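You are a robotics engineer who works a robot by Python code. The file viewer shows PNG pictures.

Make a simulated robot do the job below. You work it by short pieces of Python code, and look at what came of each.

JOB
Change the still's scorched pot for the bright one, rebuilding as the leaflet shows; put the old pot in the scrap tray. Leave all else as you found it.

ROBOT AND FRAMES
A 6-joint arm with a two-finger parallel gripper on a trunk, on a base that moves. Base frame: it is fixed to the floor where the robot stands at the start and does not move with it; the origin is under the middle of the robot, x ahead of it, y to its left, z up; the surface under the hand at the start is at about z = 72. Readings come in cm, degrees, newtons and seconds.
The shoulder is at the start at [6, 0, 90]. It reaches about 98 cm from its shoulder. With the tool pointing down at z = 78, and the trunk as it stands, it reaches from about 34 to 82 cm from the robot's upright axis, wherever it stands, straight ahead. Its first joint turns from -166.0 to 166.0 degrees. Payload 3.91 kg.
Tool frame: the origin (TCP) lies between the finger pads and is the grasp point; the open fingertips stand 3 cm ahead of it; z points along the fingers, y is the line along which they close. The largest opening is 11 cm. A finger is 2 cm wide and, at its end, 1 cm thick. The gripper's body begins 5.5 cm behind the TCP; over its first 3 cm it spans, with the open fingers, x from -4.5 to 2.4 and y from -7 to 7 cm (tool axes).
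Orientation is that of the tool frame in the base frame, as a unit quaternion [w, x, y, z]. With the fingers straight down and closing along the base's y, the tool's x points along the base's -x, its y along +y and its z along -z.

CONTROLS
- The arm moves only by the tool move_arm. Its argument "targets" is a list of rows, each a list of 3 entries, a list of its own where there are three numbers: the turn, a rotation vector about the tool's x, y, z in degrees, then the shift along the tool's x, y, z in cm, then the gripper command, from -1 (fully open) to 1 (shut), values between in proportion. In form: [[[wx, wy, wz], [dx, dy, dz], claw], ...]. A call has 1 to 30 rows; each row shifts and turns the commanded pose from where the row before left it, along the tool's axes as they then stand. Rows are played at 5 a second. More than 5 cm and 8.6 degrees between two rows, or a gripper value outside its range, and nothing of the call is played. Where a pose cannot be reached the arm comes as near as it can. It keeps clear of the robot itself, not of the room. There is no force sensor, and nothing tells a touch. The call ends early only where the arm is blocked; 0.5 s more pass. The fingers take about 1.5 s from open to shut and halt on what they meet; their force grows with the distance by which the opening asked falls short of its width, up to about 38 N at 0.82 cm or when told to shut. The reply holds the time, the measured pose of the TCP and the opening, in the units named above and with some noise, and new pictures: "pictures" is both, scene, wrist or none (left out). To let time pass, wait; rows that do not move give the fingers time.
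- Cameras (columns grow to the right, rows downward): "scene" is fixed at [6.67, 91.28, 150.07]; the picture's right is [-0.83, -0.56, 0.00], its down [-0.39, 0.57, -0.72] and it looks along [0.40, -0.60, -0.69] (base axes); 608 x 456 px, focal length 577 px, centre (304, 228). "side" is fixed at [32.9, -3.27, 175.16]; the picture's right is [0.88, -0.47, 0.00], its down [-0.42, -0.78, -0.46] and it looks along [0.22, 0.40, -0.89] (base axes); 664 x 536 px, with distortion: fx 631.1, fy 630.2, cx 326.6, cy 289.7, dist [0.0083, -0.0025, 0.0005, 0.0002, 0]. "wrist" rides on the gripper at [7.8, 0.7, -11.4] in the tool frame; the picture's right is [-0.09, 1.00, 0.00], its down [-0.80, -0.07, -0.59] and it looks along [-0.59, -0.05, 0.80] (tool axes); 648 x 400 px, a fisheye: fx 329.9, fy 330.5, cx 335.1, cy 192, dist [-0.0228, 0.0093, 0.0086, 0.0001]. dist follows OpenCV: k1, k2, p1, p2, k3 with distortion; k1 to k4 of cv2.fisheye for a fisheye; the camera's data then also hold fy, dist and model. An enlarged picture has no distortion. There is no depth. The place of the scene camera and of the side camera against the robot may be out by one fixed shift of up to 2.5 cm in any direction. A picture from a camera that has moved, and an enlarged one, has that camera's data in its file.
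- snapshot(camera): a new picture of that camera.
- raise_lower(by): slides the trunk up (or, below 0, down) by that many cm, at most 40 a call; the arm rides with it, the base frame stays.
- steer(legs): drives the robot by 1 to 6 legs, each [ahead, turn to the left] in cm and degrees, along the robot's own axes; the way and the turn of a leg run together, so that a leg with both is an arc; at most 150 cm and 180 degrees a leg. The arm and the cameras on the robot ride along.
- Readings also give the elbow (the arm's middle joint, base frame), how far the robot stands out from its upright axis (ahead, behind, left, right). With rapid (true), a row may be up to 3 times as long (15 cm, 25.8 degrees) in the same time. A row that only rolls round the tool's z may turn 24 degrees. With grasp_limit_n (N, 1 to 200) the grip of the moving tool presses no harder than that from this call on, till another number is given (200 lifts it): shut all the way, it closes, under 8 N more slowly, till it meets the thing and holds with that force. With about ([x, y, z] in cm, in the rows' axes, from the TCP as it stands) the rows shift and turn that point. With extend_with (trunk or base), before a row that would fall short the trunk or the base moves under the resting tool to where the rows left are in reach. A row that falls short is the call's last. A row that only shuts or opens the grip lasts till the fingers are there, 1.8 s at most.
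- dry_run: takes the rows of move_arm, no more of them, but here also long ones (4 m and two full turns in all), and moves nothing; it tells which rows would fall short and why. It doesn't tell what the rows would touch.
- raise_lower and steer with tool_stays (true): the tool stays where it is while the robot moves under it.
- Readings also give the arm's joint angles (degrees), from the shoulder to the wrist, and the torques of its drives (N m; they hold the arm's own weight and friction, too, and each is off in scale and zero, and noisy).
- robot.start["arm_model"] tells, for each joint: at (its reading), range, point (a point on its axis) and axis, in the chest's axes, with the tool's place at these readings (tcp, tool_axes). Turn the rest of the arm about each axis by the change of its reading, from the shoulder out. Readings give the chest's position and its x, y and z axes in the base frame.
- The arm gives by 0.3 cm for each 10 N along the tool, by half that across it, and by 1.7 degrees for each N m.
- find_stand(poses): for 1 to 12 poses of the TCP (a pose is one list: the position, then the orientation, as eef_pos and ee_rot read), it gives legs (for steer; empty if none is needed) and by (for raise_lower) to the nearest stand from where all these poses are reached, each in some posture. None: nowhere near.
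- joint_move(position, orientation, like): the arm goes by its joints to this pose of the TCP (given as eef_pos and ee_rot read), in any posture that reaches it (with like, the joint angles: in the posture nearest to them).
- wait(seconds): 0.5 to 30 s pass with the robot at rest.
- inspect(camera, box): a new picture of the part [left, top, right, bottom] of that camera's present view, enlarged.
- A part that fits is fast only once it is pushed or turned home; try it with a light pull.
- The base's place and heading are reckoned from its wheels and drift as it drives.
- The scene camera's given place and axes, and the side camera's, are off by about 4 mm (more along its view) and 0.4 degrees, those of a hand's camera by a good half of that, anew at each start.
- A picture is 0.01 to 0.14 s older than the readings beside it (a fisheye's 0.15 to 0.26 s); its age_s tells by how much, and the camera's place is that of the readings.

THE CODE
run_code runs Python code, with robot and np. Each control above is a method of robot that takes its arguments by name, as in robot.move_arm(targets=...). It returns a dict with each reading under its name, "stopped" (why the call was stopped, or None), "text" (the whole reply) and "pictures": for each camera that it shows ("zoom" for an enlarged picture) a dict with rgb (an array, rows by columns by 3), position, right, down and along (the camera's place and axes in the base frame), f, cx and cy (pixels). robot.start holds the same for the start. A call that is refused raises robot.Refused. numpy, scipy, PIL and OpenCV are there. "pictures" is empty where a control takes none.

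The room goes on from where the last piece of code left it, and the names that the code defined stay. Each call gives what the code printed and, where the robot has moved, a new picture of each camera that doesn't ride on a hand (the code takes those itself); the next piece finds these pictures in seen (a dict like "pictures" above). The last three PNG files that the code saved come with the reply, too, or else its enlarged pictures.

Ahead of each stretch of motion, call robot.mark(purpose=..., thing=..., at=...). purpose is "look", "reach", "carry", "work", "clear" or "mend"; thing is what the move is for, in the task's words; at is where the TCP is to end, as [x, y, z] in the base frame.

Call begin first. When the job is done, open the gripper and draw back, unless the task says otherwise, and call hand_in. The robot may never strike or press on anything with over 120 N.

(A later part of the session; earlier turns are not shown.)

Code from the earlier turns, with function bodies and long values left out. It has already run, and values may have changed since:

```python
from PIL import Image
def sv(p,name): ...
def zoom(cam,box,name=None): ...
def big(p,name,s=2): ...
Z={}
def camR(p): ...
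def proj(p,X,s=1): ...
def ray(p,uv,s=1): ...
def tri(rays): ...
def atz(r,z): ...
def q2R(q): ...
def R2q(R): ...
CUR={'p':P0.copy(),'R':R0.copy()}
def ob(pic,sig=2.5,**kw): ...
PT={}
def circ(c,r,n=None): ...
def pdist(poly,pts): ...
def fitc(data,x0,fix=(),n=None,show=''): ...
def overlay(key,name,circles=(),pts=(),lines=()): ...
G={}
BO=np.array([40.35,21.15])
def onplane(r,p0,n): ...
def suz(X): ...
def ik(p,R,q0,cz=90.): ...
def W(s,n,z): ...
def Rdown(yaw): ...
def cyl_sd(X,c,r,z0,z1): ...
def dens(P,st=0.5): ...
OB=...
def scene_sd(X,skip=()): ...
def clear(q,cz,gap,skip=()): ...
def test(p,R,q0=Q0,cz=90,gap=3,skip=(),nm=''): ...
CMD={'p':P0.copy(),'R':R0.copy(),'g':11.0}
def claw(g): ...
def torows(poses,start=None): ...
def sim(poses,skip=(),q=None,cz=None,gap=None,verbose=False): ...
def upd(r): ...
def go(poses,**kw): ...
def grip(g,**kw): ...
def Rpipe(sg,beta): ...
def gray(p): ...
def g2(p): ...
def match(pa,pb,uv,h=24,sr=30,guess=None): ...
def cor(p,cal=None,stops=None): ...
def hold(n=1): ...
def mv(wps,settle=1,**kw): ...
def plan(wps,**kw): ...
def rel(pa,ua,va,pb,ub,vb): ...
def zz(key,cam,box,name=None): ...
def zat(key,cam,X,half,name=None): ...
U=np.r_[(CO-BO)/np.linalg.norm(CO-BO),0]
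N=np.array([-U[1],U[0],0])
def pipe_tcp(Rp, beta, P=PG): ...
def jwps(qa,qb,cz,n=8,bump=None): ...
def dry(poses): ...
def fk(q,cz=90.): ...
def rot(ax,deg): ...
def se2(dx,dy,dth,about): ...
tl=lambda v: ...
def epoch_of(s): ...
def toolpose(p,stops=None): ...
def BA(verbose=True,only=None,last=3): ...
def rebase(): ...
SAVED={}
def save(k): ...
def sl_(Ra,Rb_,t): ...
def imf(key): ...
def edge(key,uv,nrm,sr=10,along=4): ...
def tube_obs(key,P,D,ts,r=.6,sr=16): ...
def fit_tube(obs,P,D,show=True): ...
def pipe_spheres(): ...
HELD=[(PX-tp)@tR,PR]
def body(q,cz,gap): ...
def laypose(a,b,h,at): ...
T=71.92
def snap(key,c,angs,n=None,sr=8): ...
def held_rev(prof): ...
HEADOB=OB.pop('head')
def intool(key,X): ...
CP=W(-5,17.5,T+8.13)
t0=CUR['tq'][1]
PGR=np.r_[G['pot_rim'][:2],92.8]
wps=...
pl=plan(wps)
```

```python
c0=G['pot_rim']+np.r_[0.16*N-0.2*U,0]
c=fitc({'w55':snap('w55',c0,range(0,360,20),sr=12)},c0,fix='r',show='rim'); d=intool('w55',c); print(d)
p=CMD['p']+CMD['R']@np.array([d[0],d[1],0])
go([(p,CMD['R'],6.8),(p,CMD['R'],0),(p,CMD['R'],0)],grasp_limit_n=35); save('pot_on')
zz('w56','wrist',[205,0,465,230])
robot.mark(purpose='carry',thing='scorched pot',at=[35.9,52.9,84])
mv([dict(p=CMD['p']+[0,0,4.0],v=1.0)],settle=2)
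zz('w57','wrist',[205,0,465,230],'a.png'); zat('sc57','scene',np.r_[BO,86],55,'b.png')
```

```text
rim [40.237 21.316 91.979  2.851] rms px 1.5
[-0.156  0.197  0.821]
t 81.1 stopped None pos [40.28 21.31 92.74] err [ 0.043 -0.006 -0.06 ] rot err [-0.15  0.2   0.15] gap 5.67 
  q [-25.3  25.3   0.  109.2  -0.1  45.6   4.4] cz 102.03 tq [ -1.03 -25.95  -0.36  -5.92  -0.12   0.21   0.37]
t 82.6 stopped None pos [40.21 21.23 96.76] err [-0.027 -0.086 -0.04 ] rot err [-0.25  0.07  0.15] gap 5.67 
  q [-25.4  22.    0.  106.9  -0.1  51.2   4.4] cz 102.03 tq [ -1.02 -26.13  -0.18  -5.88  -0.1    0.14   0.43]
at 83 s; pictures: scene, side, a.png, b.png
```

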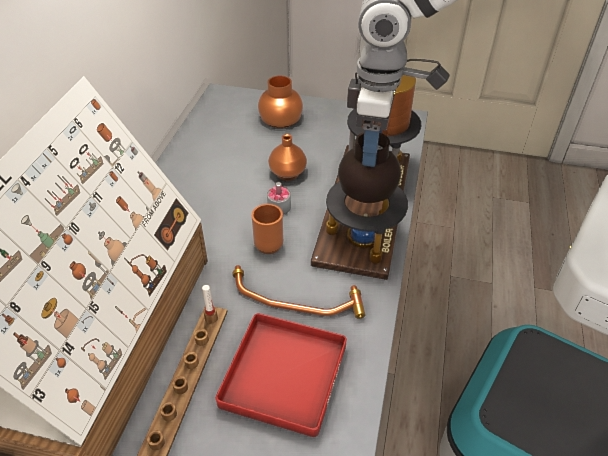

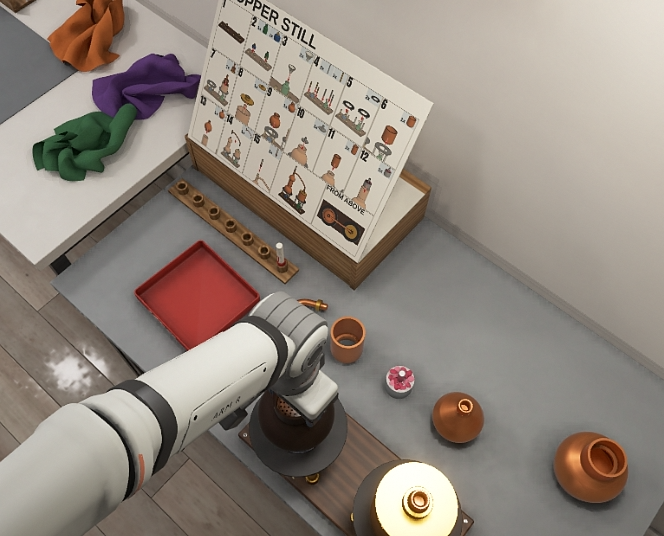

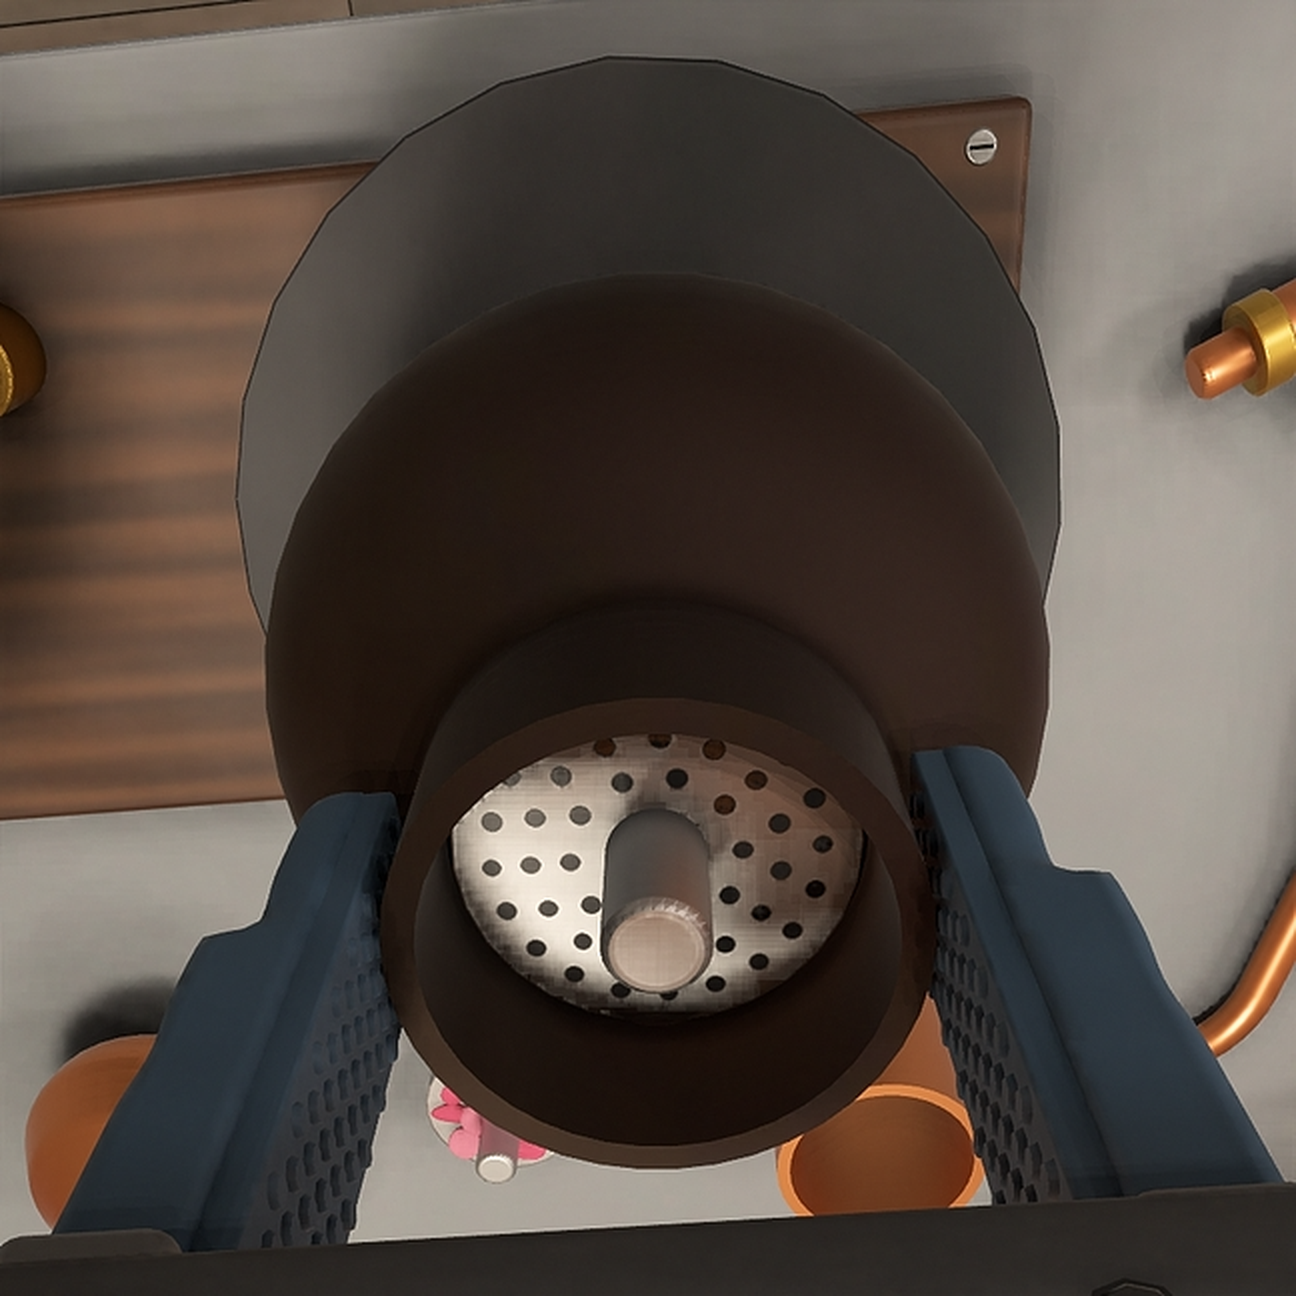

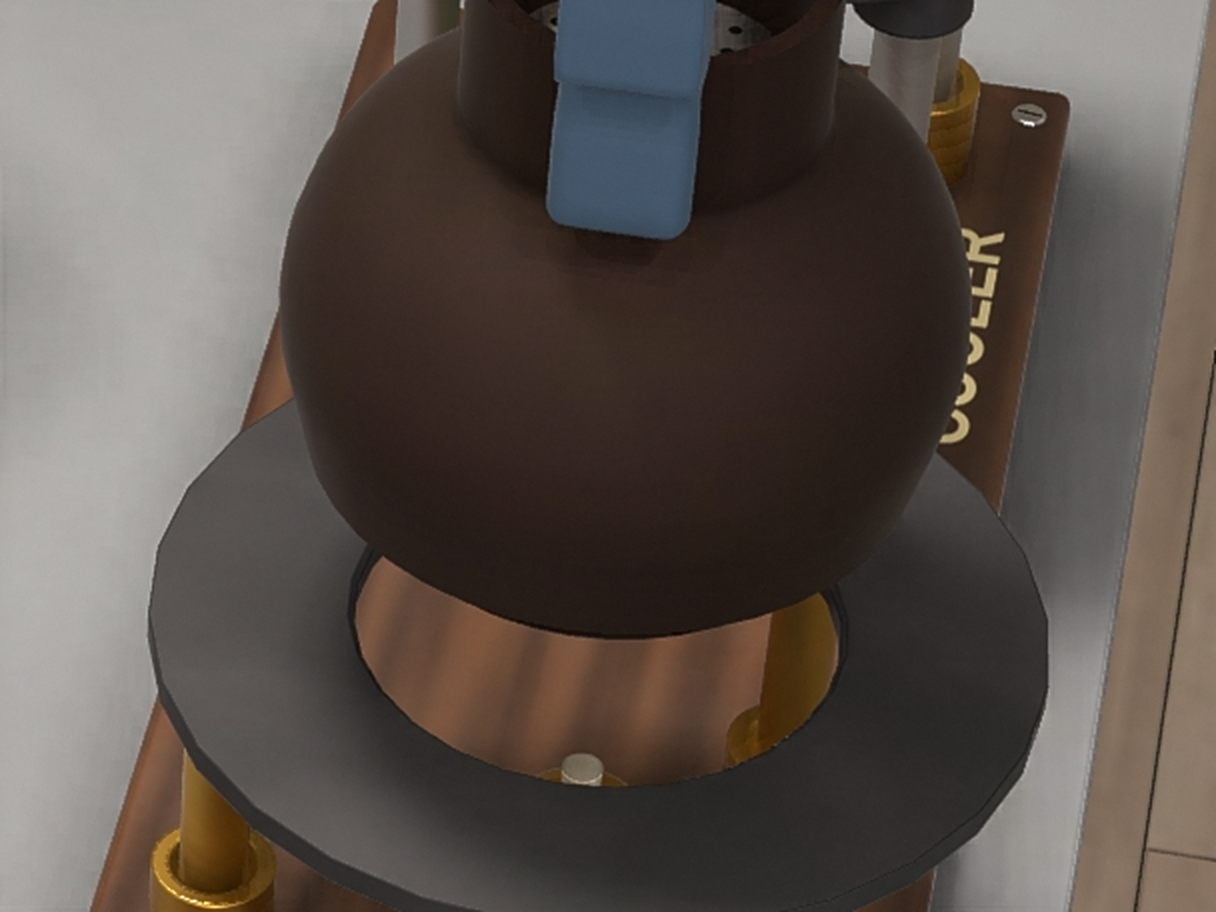

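```python
zat('scNP','scene',[77.7,-4,78],36,'a.png')
zat('sctr','scene',[35.9,52.9,73],85,'b.png'); zat('sitr','side',[35.9,52.9,73],75,'c.png')
c0=np.array([77.8,-4.0,82.0,2.85])
c0=fitc({'si_pot':[(636,390),(680,275),(830,213),(1000,280),(1090,410),(1107,500),(1060,620),(910,680),(760,630),(665,510)],'g_sc':[(248,112),(256,92),(275,76),(256,128)]},c0,show='rough')
G['np']=fitc({'si_pot':snap('si_pot',c0,range(0,360,30)),'scNP':snap('scNP',c0,range(0,360,30),sr=5)},c0,show='new pot rim'); print('height',G['np'][2]-T)
overlay('scNP','a.png',circles=[G['np']])
```

```text
rough [78.101 -4.264 82.54   2.839] rms px 2.0
new pot rim [78.113 -4.271 82.514  2.83 ] rms px 2.3
height 10.594190325685716
at 83 s; pictures: b.png, c.png, a.png
```

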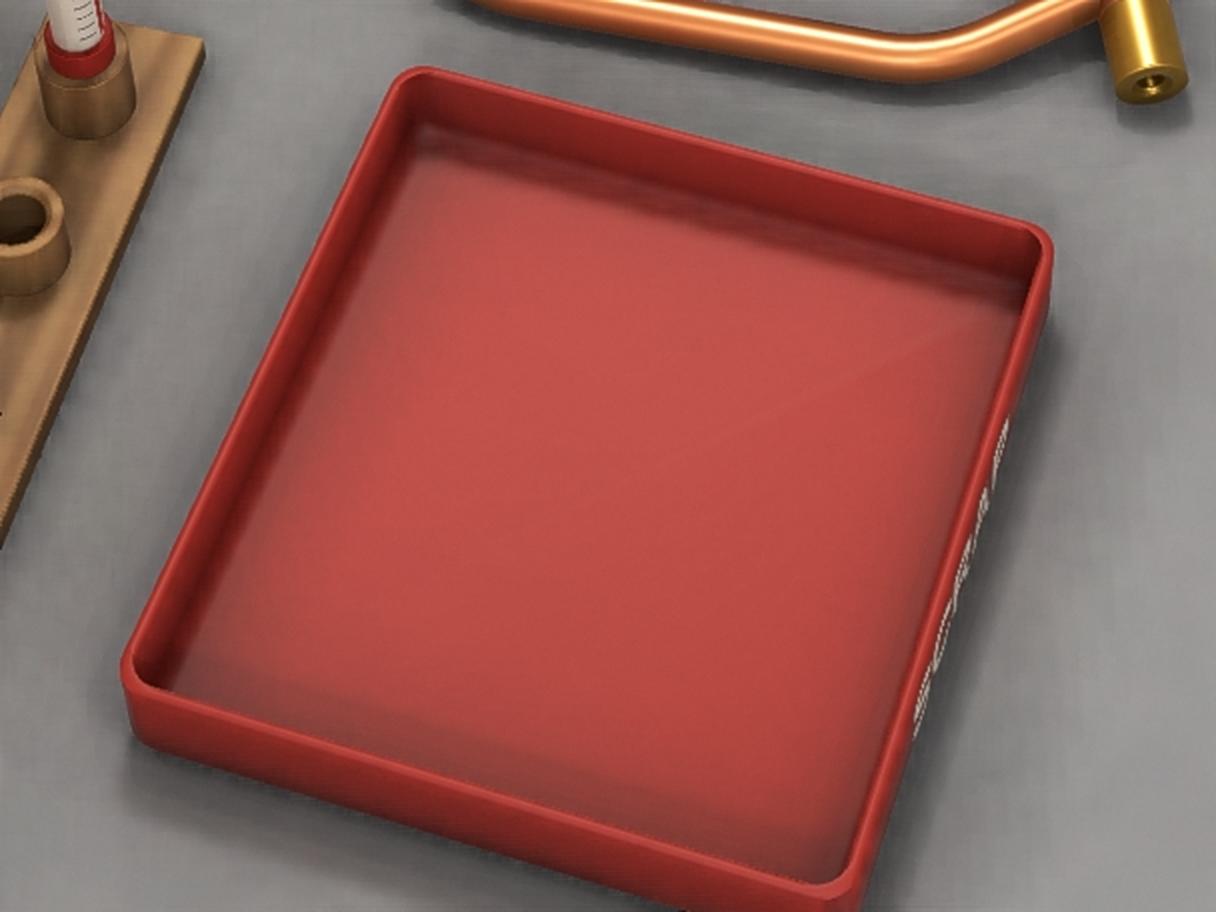

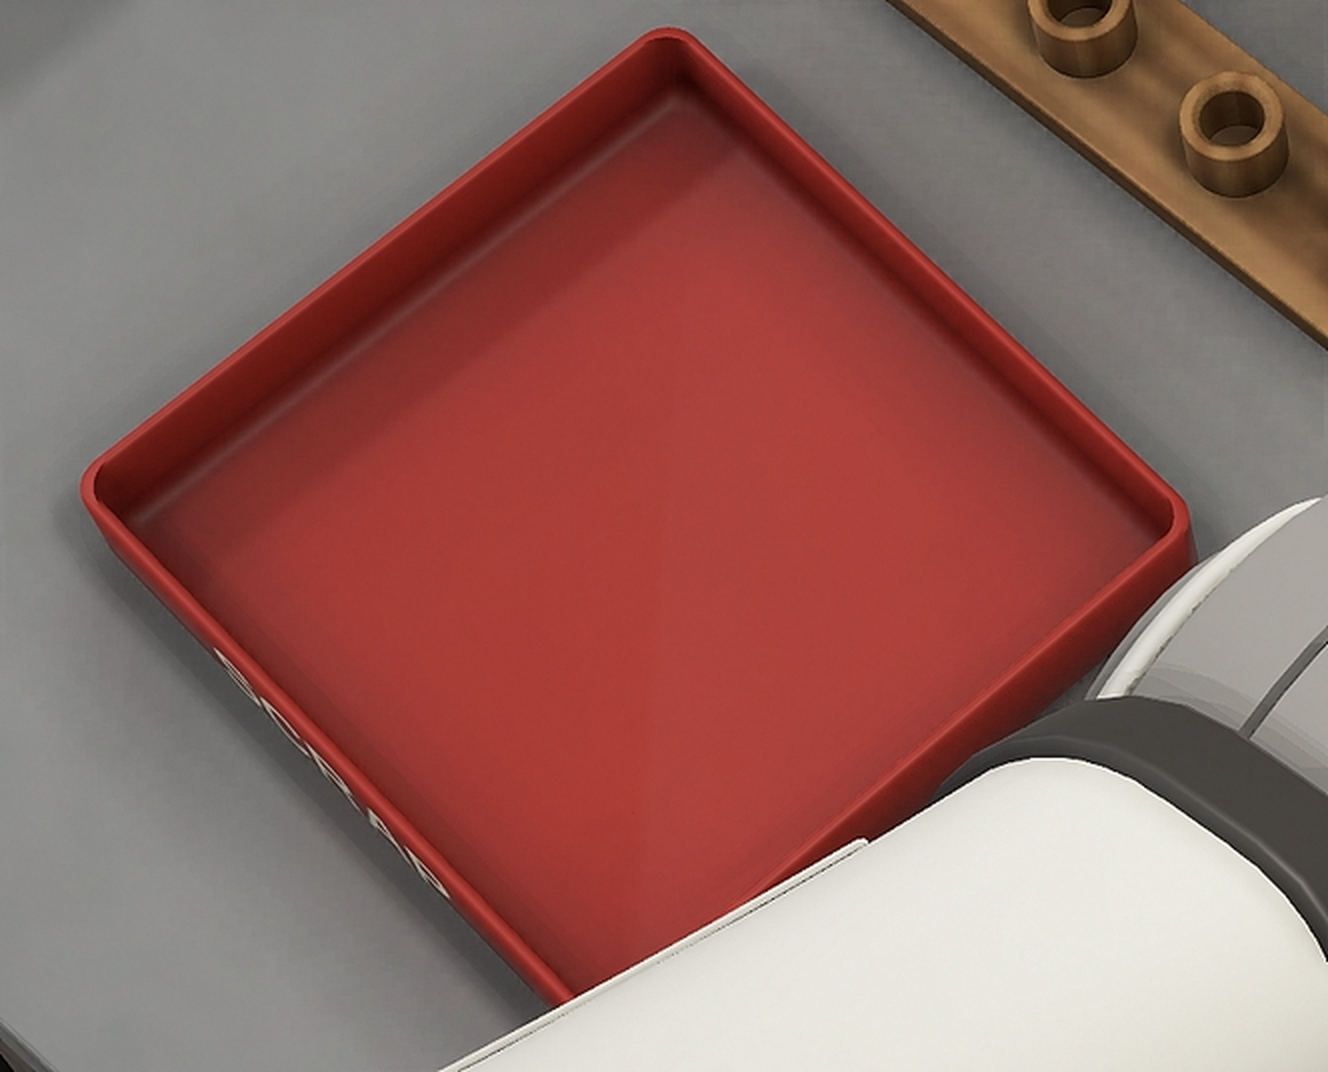

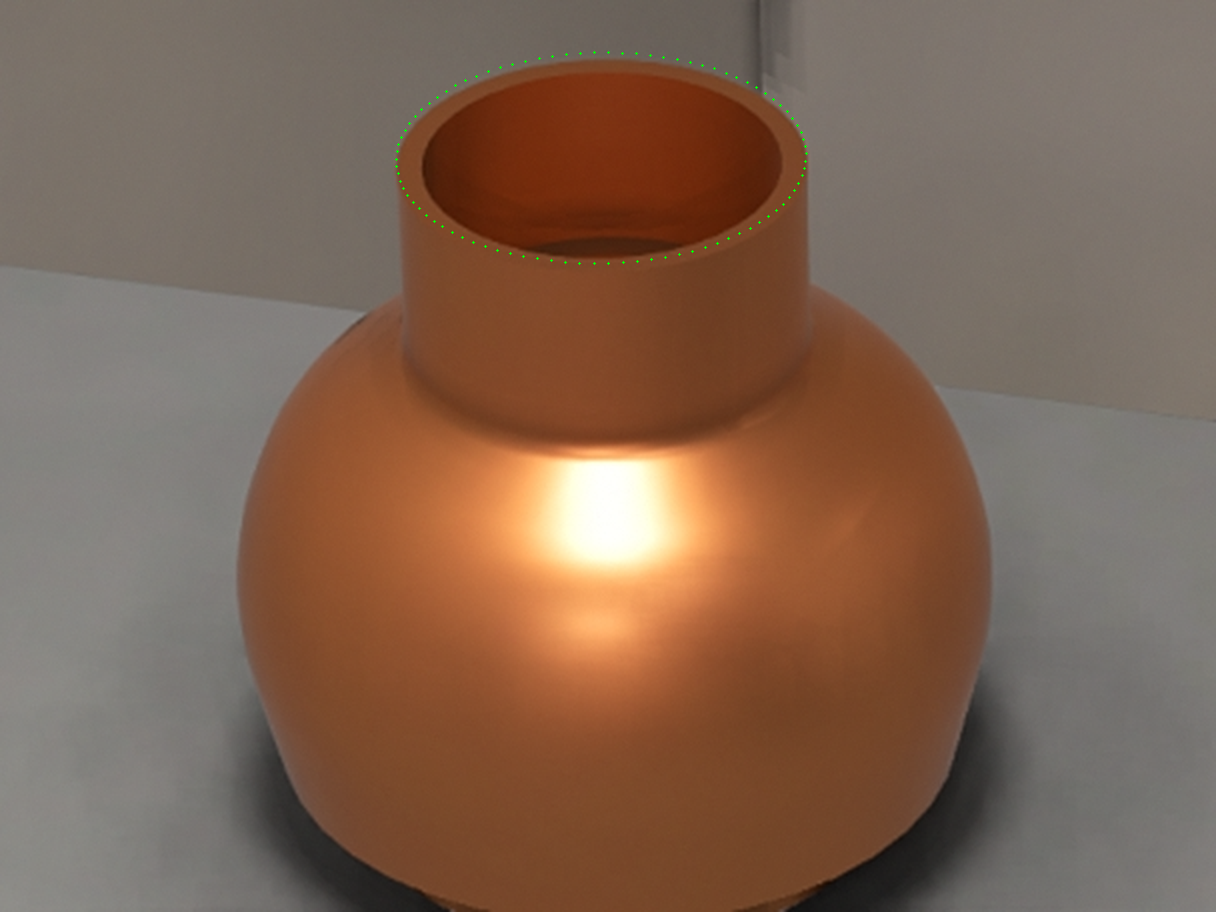

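```python
cs=[tri([ray(cor(Z['sctr']),a,2),ray(cor(Z['sitr']),b,2)]) for a,b in [((405,62),(1196,515)),((115,680),(668,20)),((855,905),(72,490))]]; print(cs)
TC=(cs[0][0]+cs[2][0])/2; print('tray centre',TC)
held_rev([(1,2.85),(5,4.6),(7,5.2),(9.5,4.6),(10.9,4.0)]); POTOB=OB.pop('pot'); OB['ring']=[(BO,7.35,72,82.85)]
TP=np.r_[TC[:2],T+.45+11.4]
wps=[dict(p=W(-8,1.5,99),b=5),dict(p=TP+[0,0,11]+2*U,b=8),dict(p=TP+[0,0,3],b=2,v=3),dict(p=TP,v=.8)]
pl=plan(wps); sim(pl,gap=5.7)
go(pl+[pl[-1]])
def touch(step=.18,n=4,th=2.2):
    t0=CUR['tq'][1]
    for i in range(n):
        go([(CMD['p']+[0,0,-step],CMD['R'],0)])
        print('   dT',CUR['tq'][1]-t0)
        if CUR['tq'][1]-t0>th: return True
    return False
zat('sc58','scene',TP-[0,0,7],70,'a.png')
```

```text
[(array([45.621, 47.63 , 74.437]), [0.016385052753205783, 0.01638505275320978]), (array([40.786, 63.613, 74.365]), [0.024351022370599208, 0.02435102237058974]), (array([25.588, 59.007, 74.181]), [0.07194765435294292, 0.07194765435294637])]
tray centre [35.605 53.318 74.309]
17 rows; q min [-53.  22.   0.  72.  -0.  51.   4.] max [-25.  54.   0. 107.   0.  62.  32.] max dq [4. 4. 0. 6. 0. 2. 4.] end [-53.  54.   0.  72.   0.  54.  32.]
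   [(0.4, 'table', 'held', 16), (2.8, 'ring', 'held', 0), (7.3, 'pipe_down', 'held', 16), (9.3, 'cooler', 'held', 0), (10.0, 'thermo', 'held', 11)]
t 86.4 stopped None pos [35.58 53.37 83.72] err [-0.025  0.052 -0.05 ] rot err [-0.25  0.07  0.15] gap 5.67 
  q [-53.   53.7   0.   71.6   0.   54.9  32. ] cz 102.03 tq [ -0.99 -39.46  -0.63  -6.09  -0.18   0.15   0.35]
at 86 s; pictures: scene, side, a.png
```

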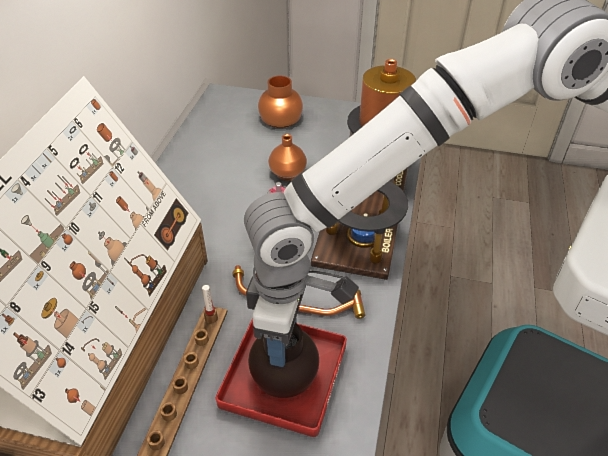

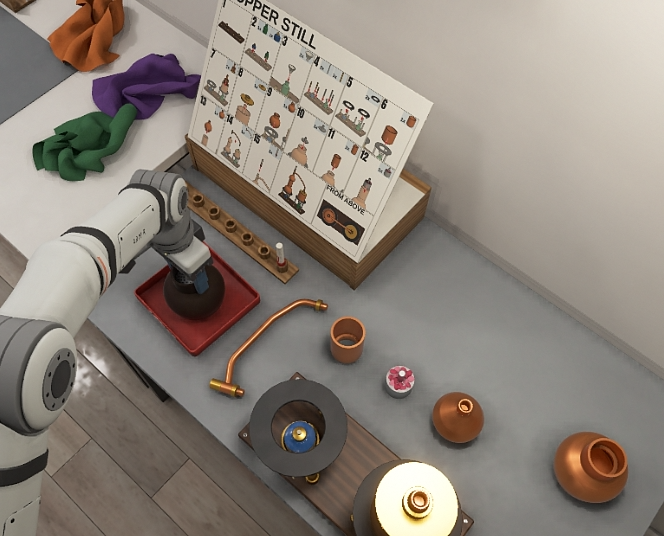

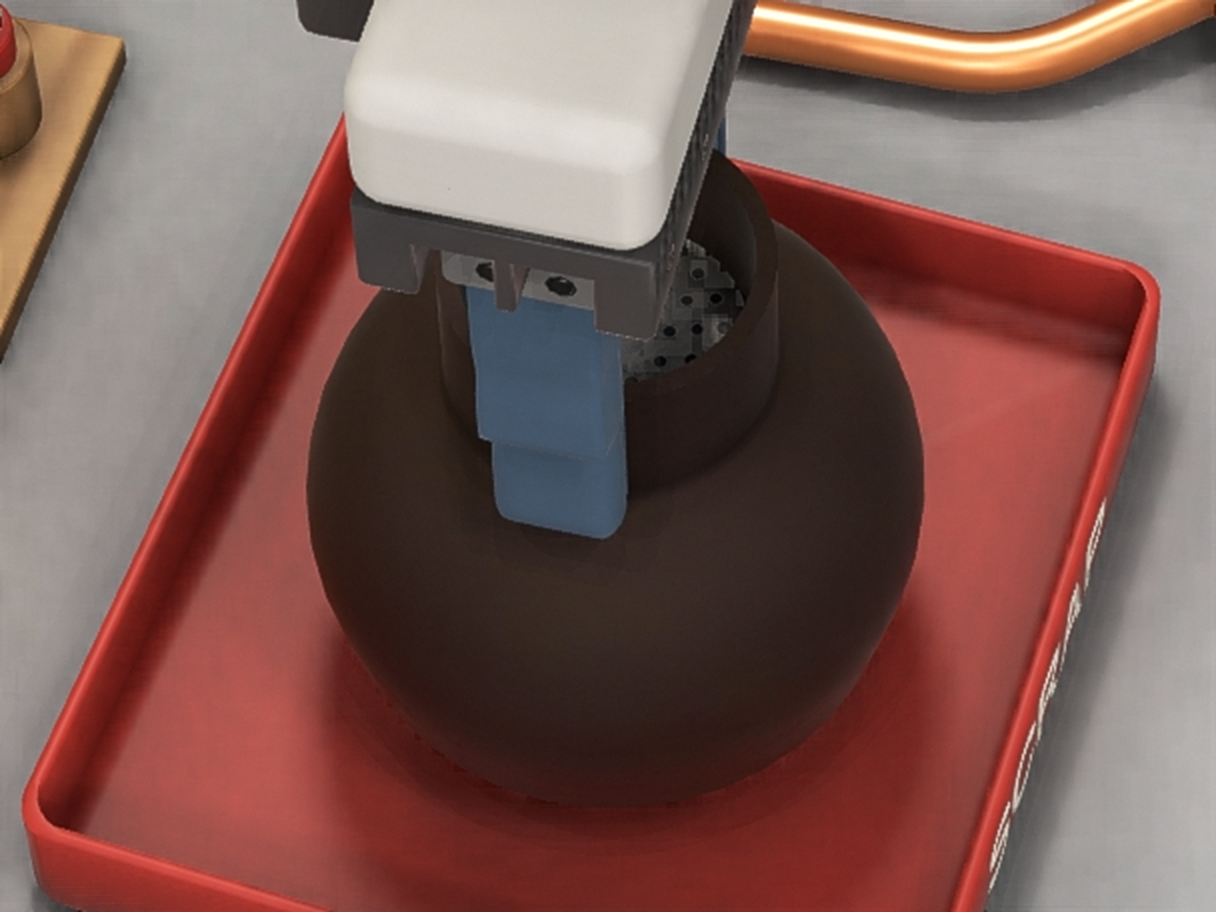

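```python
print(touch(step=.2,n=4))
zat('si58','side',np.r_[BO,82.8],55,'a.png')
```

```text
t 86.9 stopped None pos [35.49 53.31 83.54] err [-0.115 -0.008 -0.03 ] rot err [-0.25  0.07  0.15] gap 5.67 
  q [-53.1  53.8   0.   71.8   0.   54.5  32. ] cz 102.03 tq [ -1.05 -39.34  -0.23  -6.42  -0.12   0.26   0.38]
   dT 0.11999999999999744
t 87.4 stopped None pos [35.5  53.37 83.47] err [-0.105  0.052  0.1  ] rot err [-0.13  0.09  0.15] gap 5.67 
  q [-53.   53.6   0.   72.1   0.1  54.3  32. ] cz 102.04 tq [ -0.41 -37.01  -0.28  -5.85  -0.11   0.32   0.4 ]
   dT 2.450000000000003
True
at 87 s; pictures: scene, side, a.png
```

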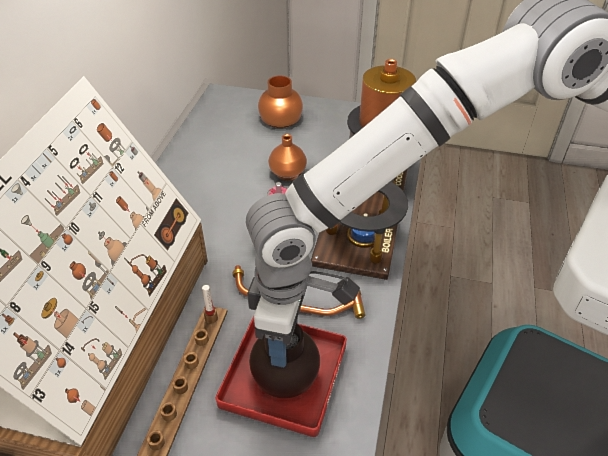

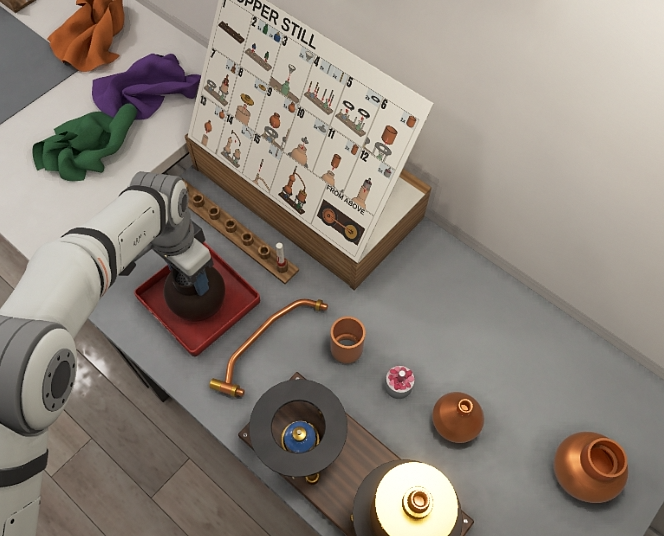

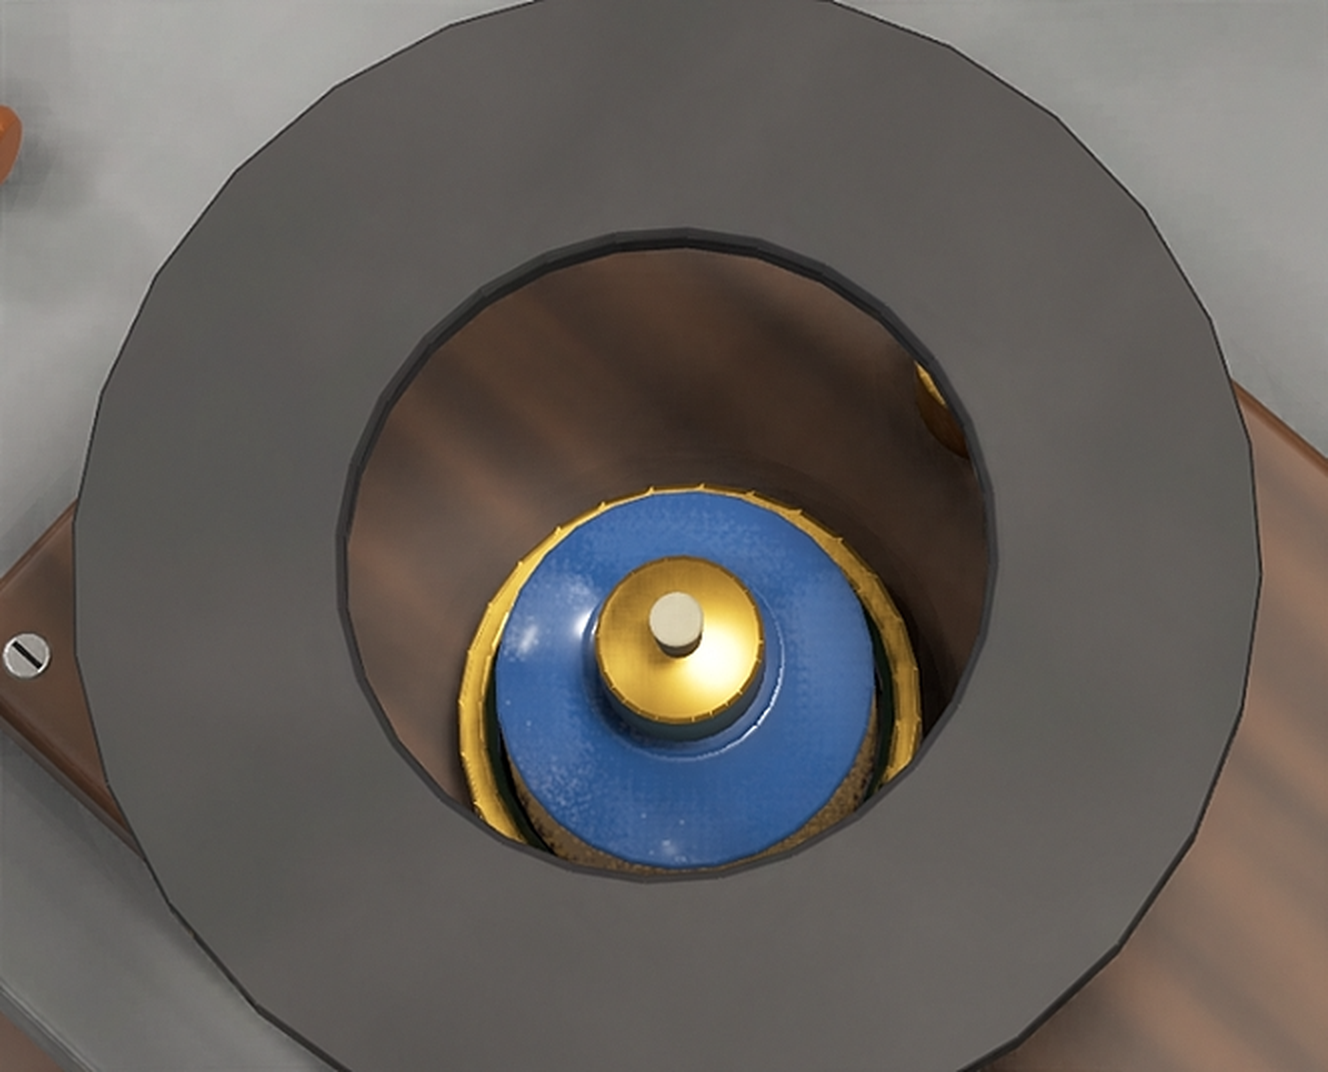

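```python
import inspect as _i
for k,v in OB.items(): print(k,v)
print(POTOB, HEADOB)
print(PT)
print(CUR if not isinstance(CUR,dict) else {k:v for k,v in CUR.items() if k not in ('text','pictures')})
for c,n in (('scene','a.png'),('side','b.png'),('wrist','c.png')):
    r=robot.snapshot(camera=c); im=Image.fromarray(np.asarray(r['pictures'][c]['rgb']).astype(np.uint8)); im.resize((im.width*2,im.height*2),Image.LANCZOS).save(n)
```

```text
thermo [(array([51.946, 51.737, 74.619]), 1.2, 72, 81)]
ring [(array([40.17, 21.11]), 7.35, 72, 82.85)]
cooler [(array([47.3 ,  2.42]), 7.25, 72, 87), (array([47.3 ,  2.42]), 4.95, 85, 96.6), (array([47.3 ,  2.42]), 1.7, 96, 98), (array([47.3 ,  2.42]), 1.1, 96, 99.9)]
newpot [((77.6, -3.64), 5.2, 72, 80.5), ((77.6, -3.64), 2.85, 72, 83.1)]
pipe_down [(array([31.733, 37.69 ]), 1.5, 72, 74), (array([33.602, 38.403]), 1.5, 72, 74), (array([35.47 , 39.117]), 1.5, 72, 74), (array([37.339, 39.83 ]), 1.5, 72, 74), (array([39.207, 40.543]), 1.5, 72, 74), (array([41.076, 41.257]), 1.5, 72, 74), (array([42.944, 41.97 ]), 1.5, 72, 74), (array([44.813, 42.683]), 1.5, 72, 74), (array([46.681, 43.397]), 1.5, 72, 74), (array([48.549, 44.11 ]), 1.5, 72, 74), (array([50.418, 44.823]), 1.5, 72, 74), (array([52.286, 45.537]), 1.5, 72, 74)]
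head_down [(array([64.451, 12.183]), 4.2, 72, 79), (array([64.451, 12.183]), 1.1, 72, 81.8)]
basket_down [(array([59.593, 22.103]), 2.4, 72, 76), (array([59.593, 22.103]), 0.6, 72, 78.2)]
col_down [(array([54.736, 32.023]), 2.85, 72, 80.2)]
[(array([40.17, 21.11]), 2.85, 89, 92), (array([40.17, 21.11]), 5.2, 83, 89)] [(array([40.17, 21.11]), 1.1, 104, 107.4), (array([40.17, 21.11]), 4.2, 98.5, 104)]
{'A': array([32.636, 26.129, 73.715]), 'B': array([44.488, 30.654, 73.716]), 'BX': array([61.8  , 41.624, 71.799]), 'C': array([45.053, -6.549, 73.715]), 'D': array([56.965, -1.866, 73.713]), 'LF': array([61.862, 42.43 , 82.946]), 'LS': array([62.705, 43.518, 85.005]), 'S0': array([51.971, 51.753, 74.618]), 'S1': array([50.385, 55.94 , 74.1  ]), 'S2': array([48.765, 60.176, 74.097]), 'S3': array([47.166, 64.343, 74.096]), 'S4': array([45.567, 68.564, 74.097]), 'S5': array([43.998, 72.788, 74.1  ]), 'S6': array([42.383, 76.951, 74.099]), 'TH': array([ 40.182,  21.154, 118.426]), 'BH': array([ 40.188,  21.08 , 112.279]), 'RK1': array([51.063, 48.755, 72.512]), 'RK2': array([54.707, 50.161, 72.526]), 'S0b': array([51.979, 51.737, 74.508]), 'T_a': array([ 2.333, -4.576, -6.402]), 'T_b': array([ 2.34 , -2.505, -6.395]), 'T_d': array([ 2.317,  4.603, -6.367]), 'T_tip': array([-0.008, -0.017,  6.784]), 'T_c': array([ 2.329,  2.529, -6.378]), 'CN': array([47.228,  2.391, 99.723]), 'HN': array([ 40.153,  21.08 , 107.453]), 'RKb': array([51.037, 48.758, 71.908])}
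{'p': array([35.5 , 53.37, 83.47]), 'R': array([[-0.933, -0.36 , -0.002],
       [-0.36 ,  0.933, -0.002],
       [ 0.002, -0.002, -1.   ]]), 'q': array([-53. ,  53.6,   0. ,  72.1,   0.1,  54.3,  32. ]), 'cz': 102.04, 'gap': 5.67, 'tq': array([ -0.41, -37.01,  -0.28,  -5.85,  -0.11,   0.32,   0.4 ])}
at 87 s; pictures: a.png, b.png, c.png
```

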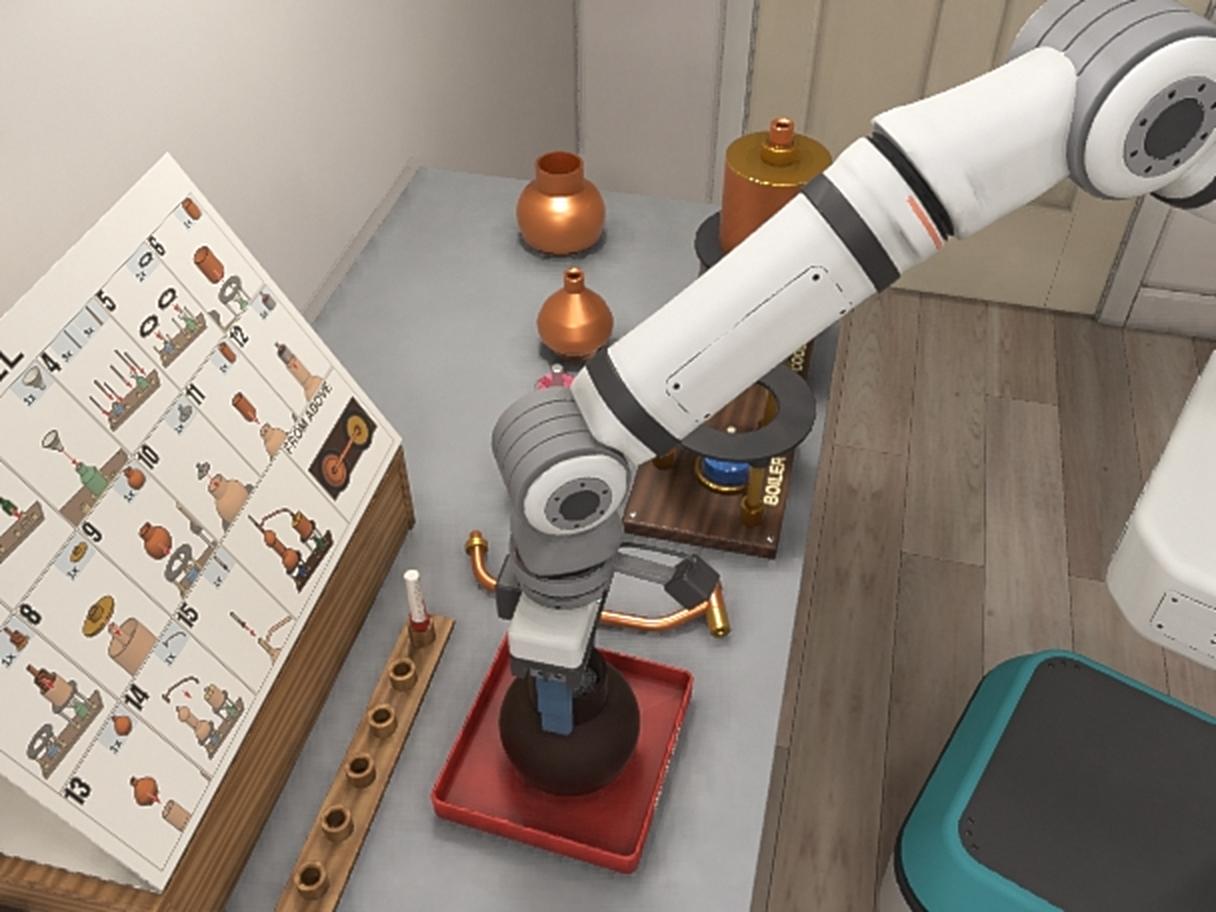

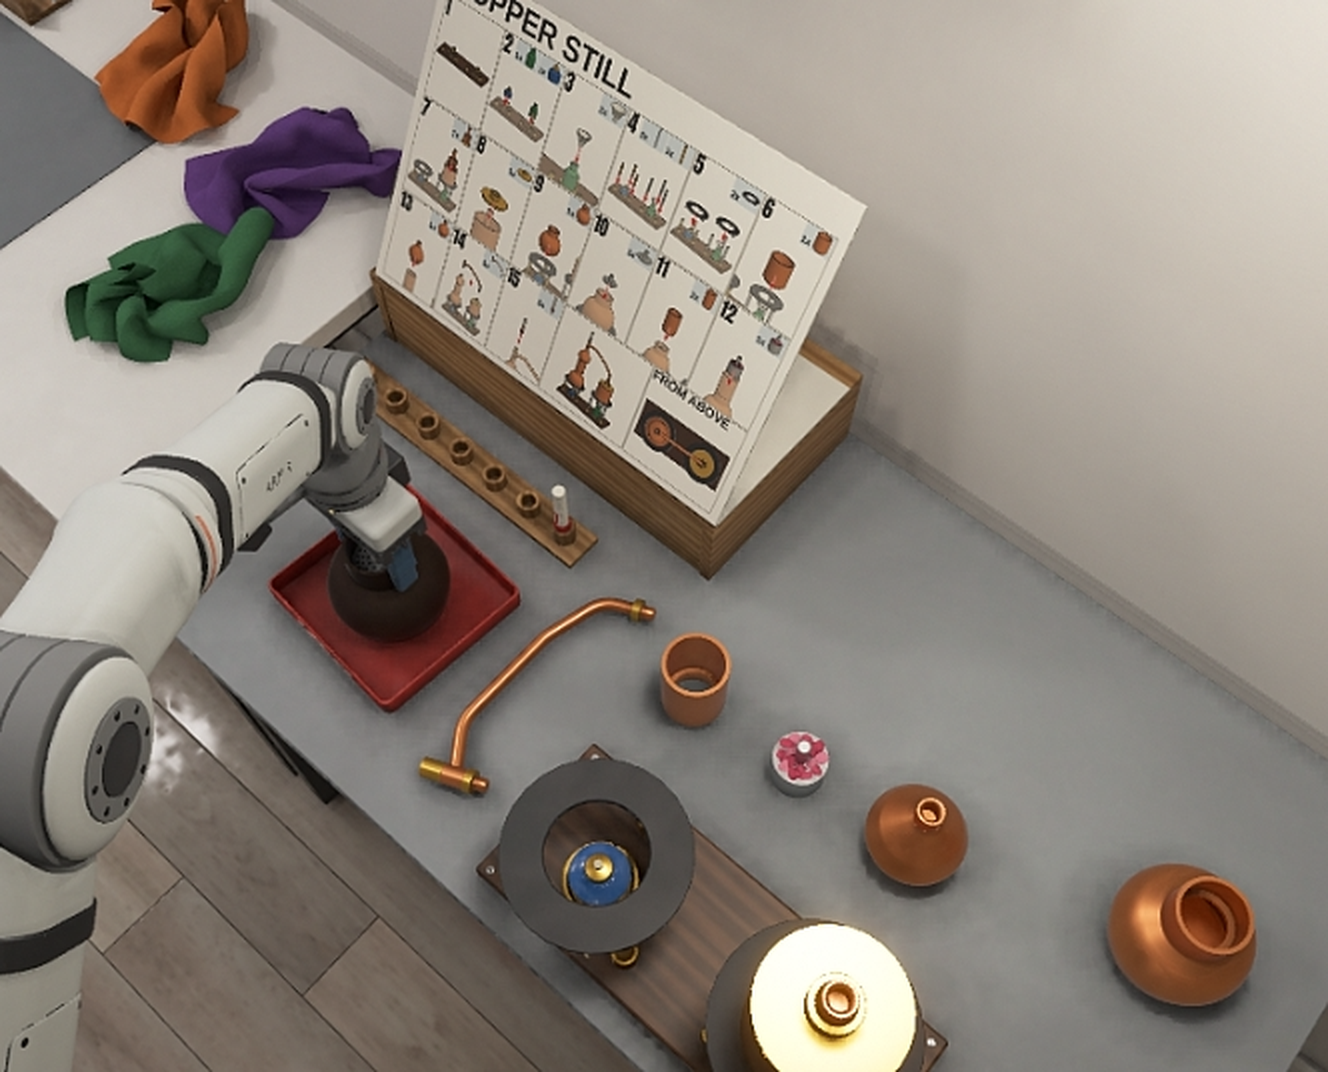

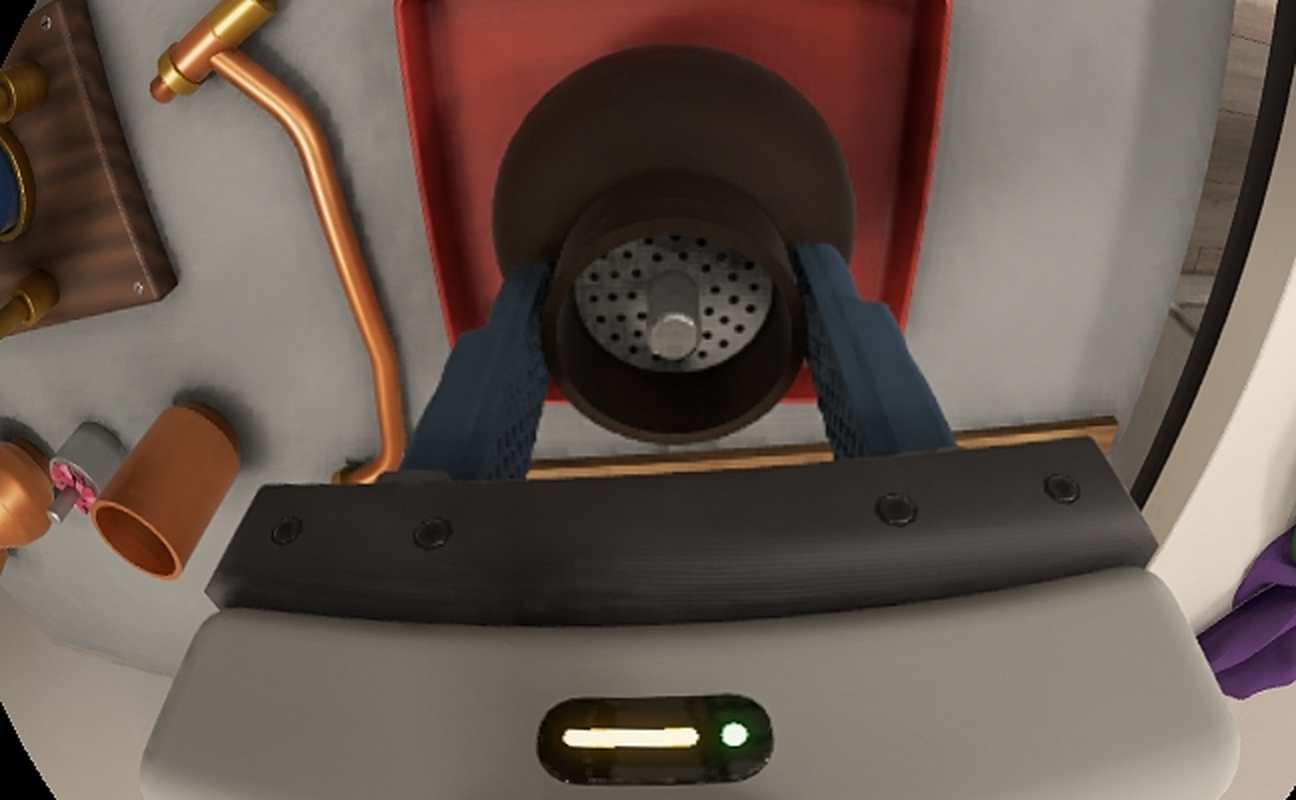

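```python
zat('si60','side',(78.1,-4.3,78),50,'a.png')
zat('sc60','scene',(78.1,-4.3,78),45,'b.png')
zat('si61','side',(40.15,21.1,82.8),60,'c.png')
```

```text
at 87 s; pictures: a.png, b.png, c.png
```

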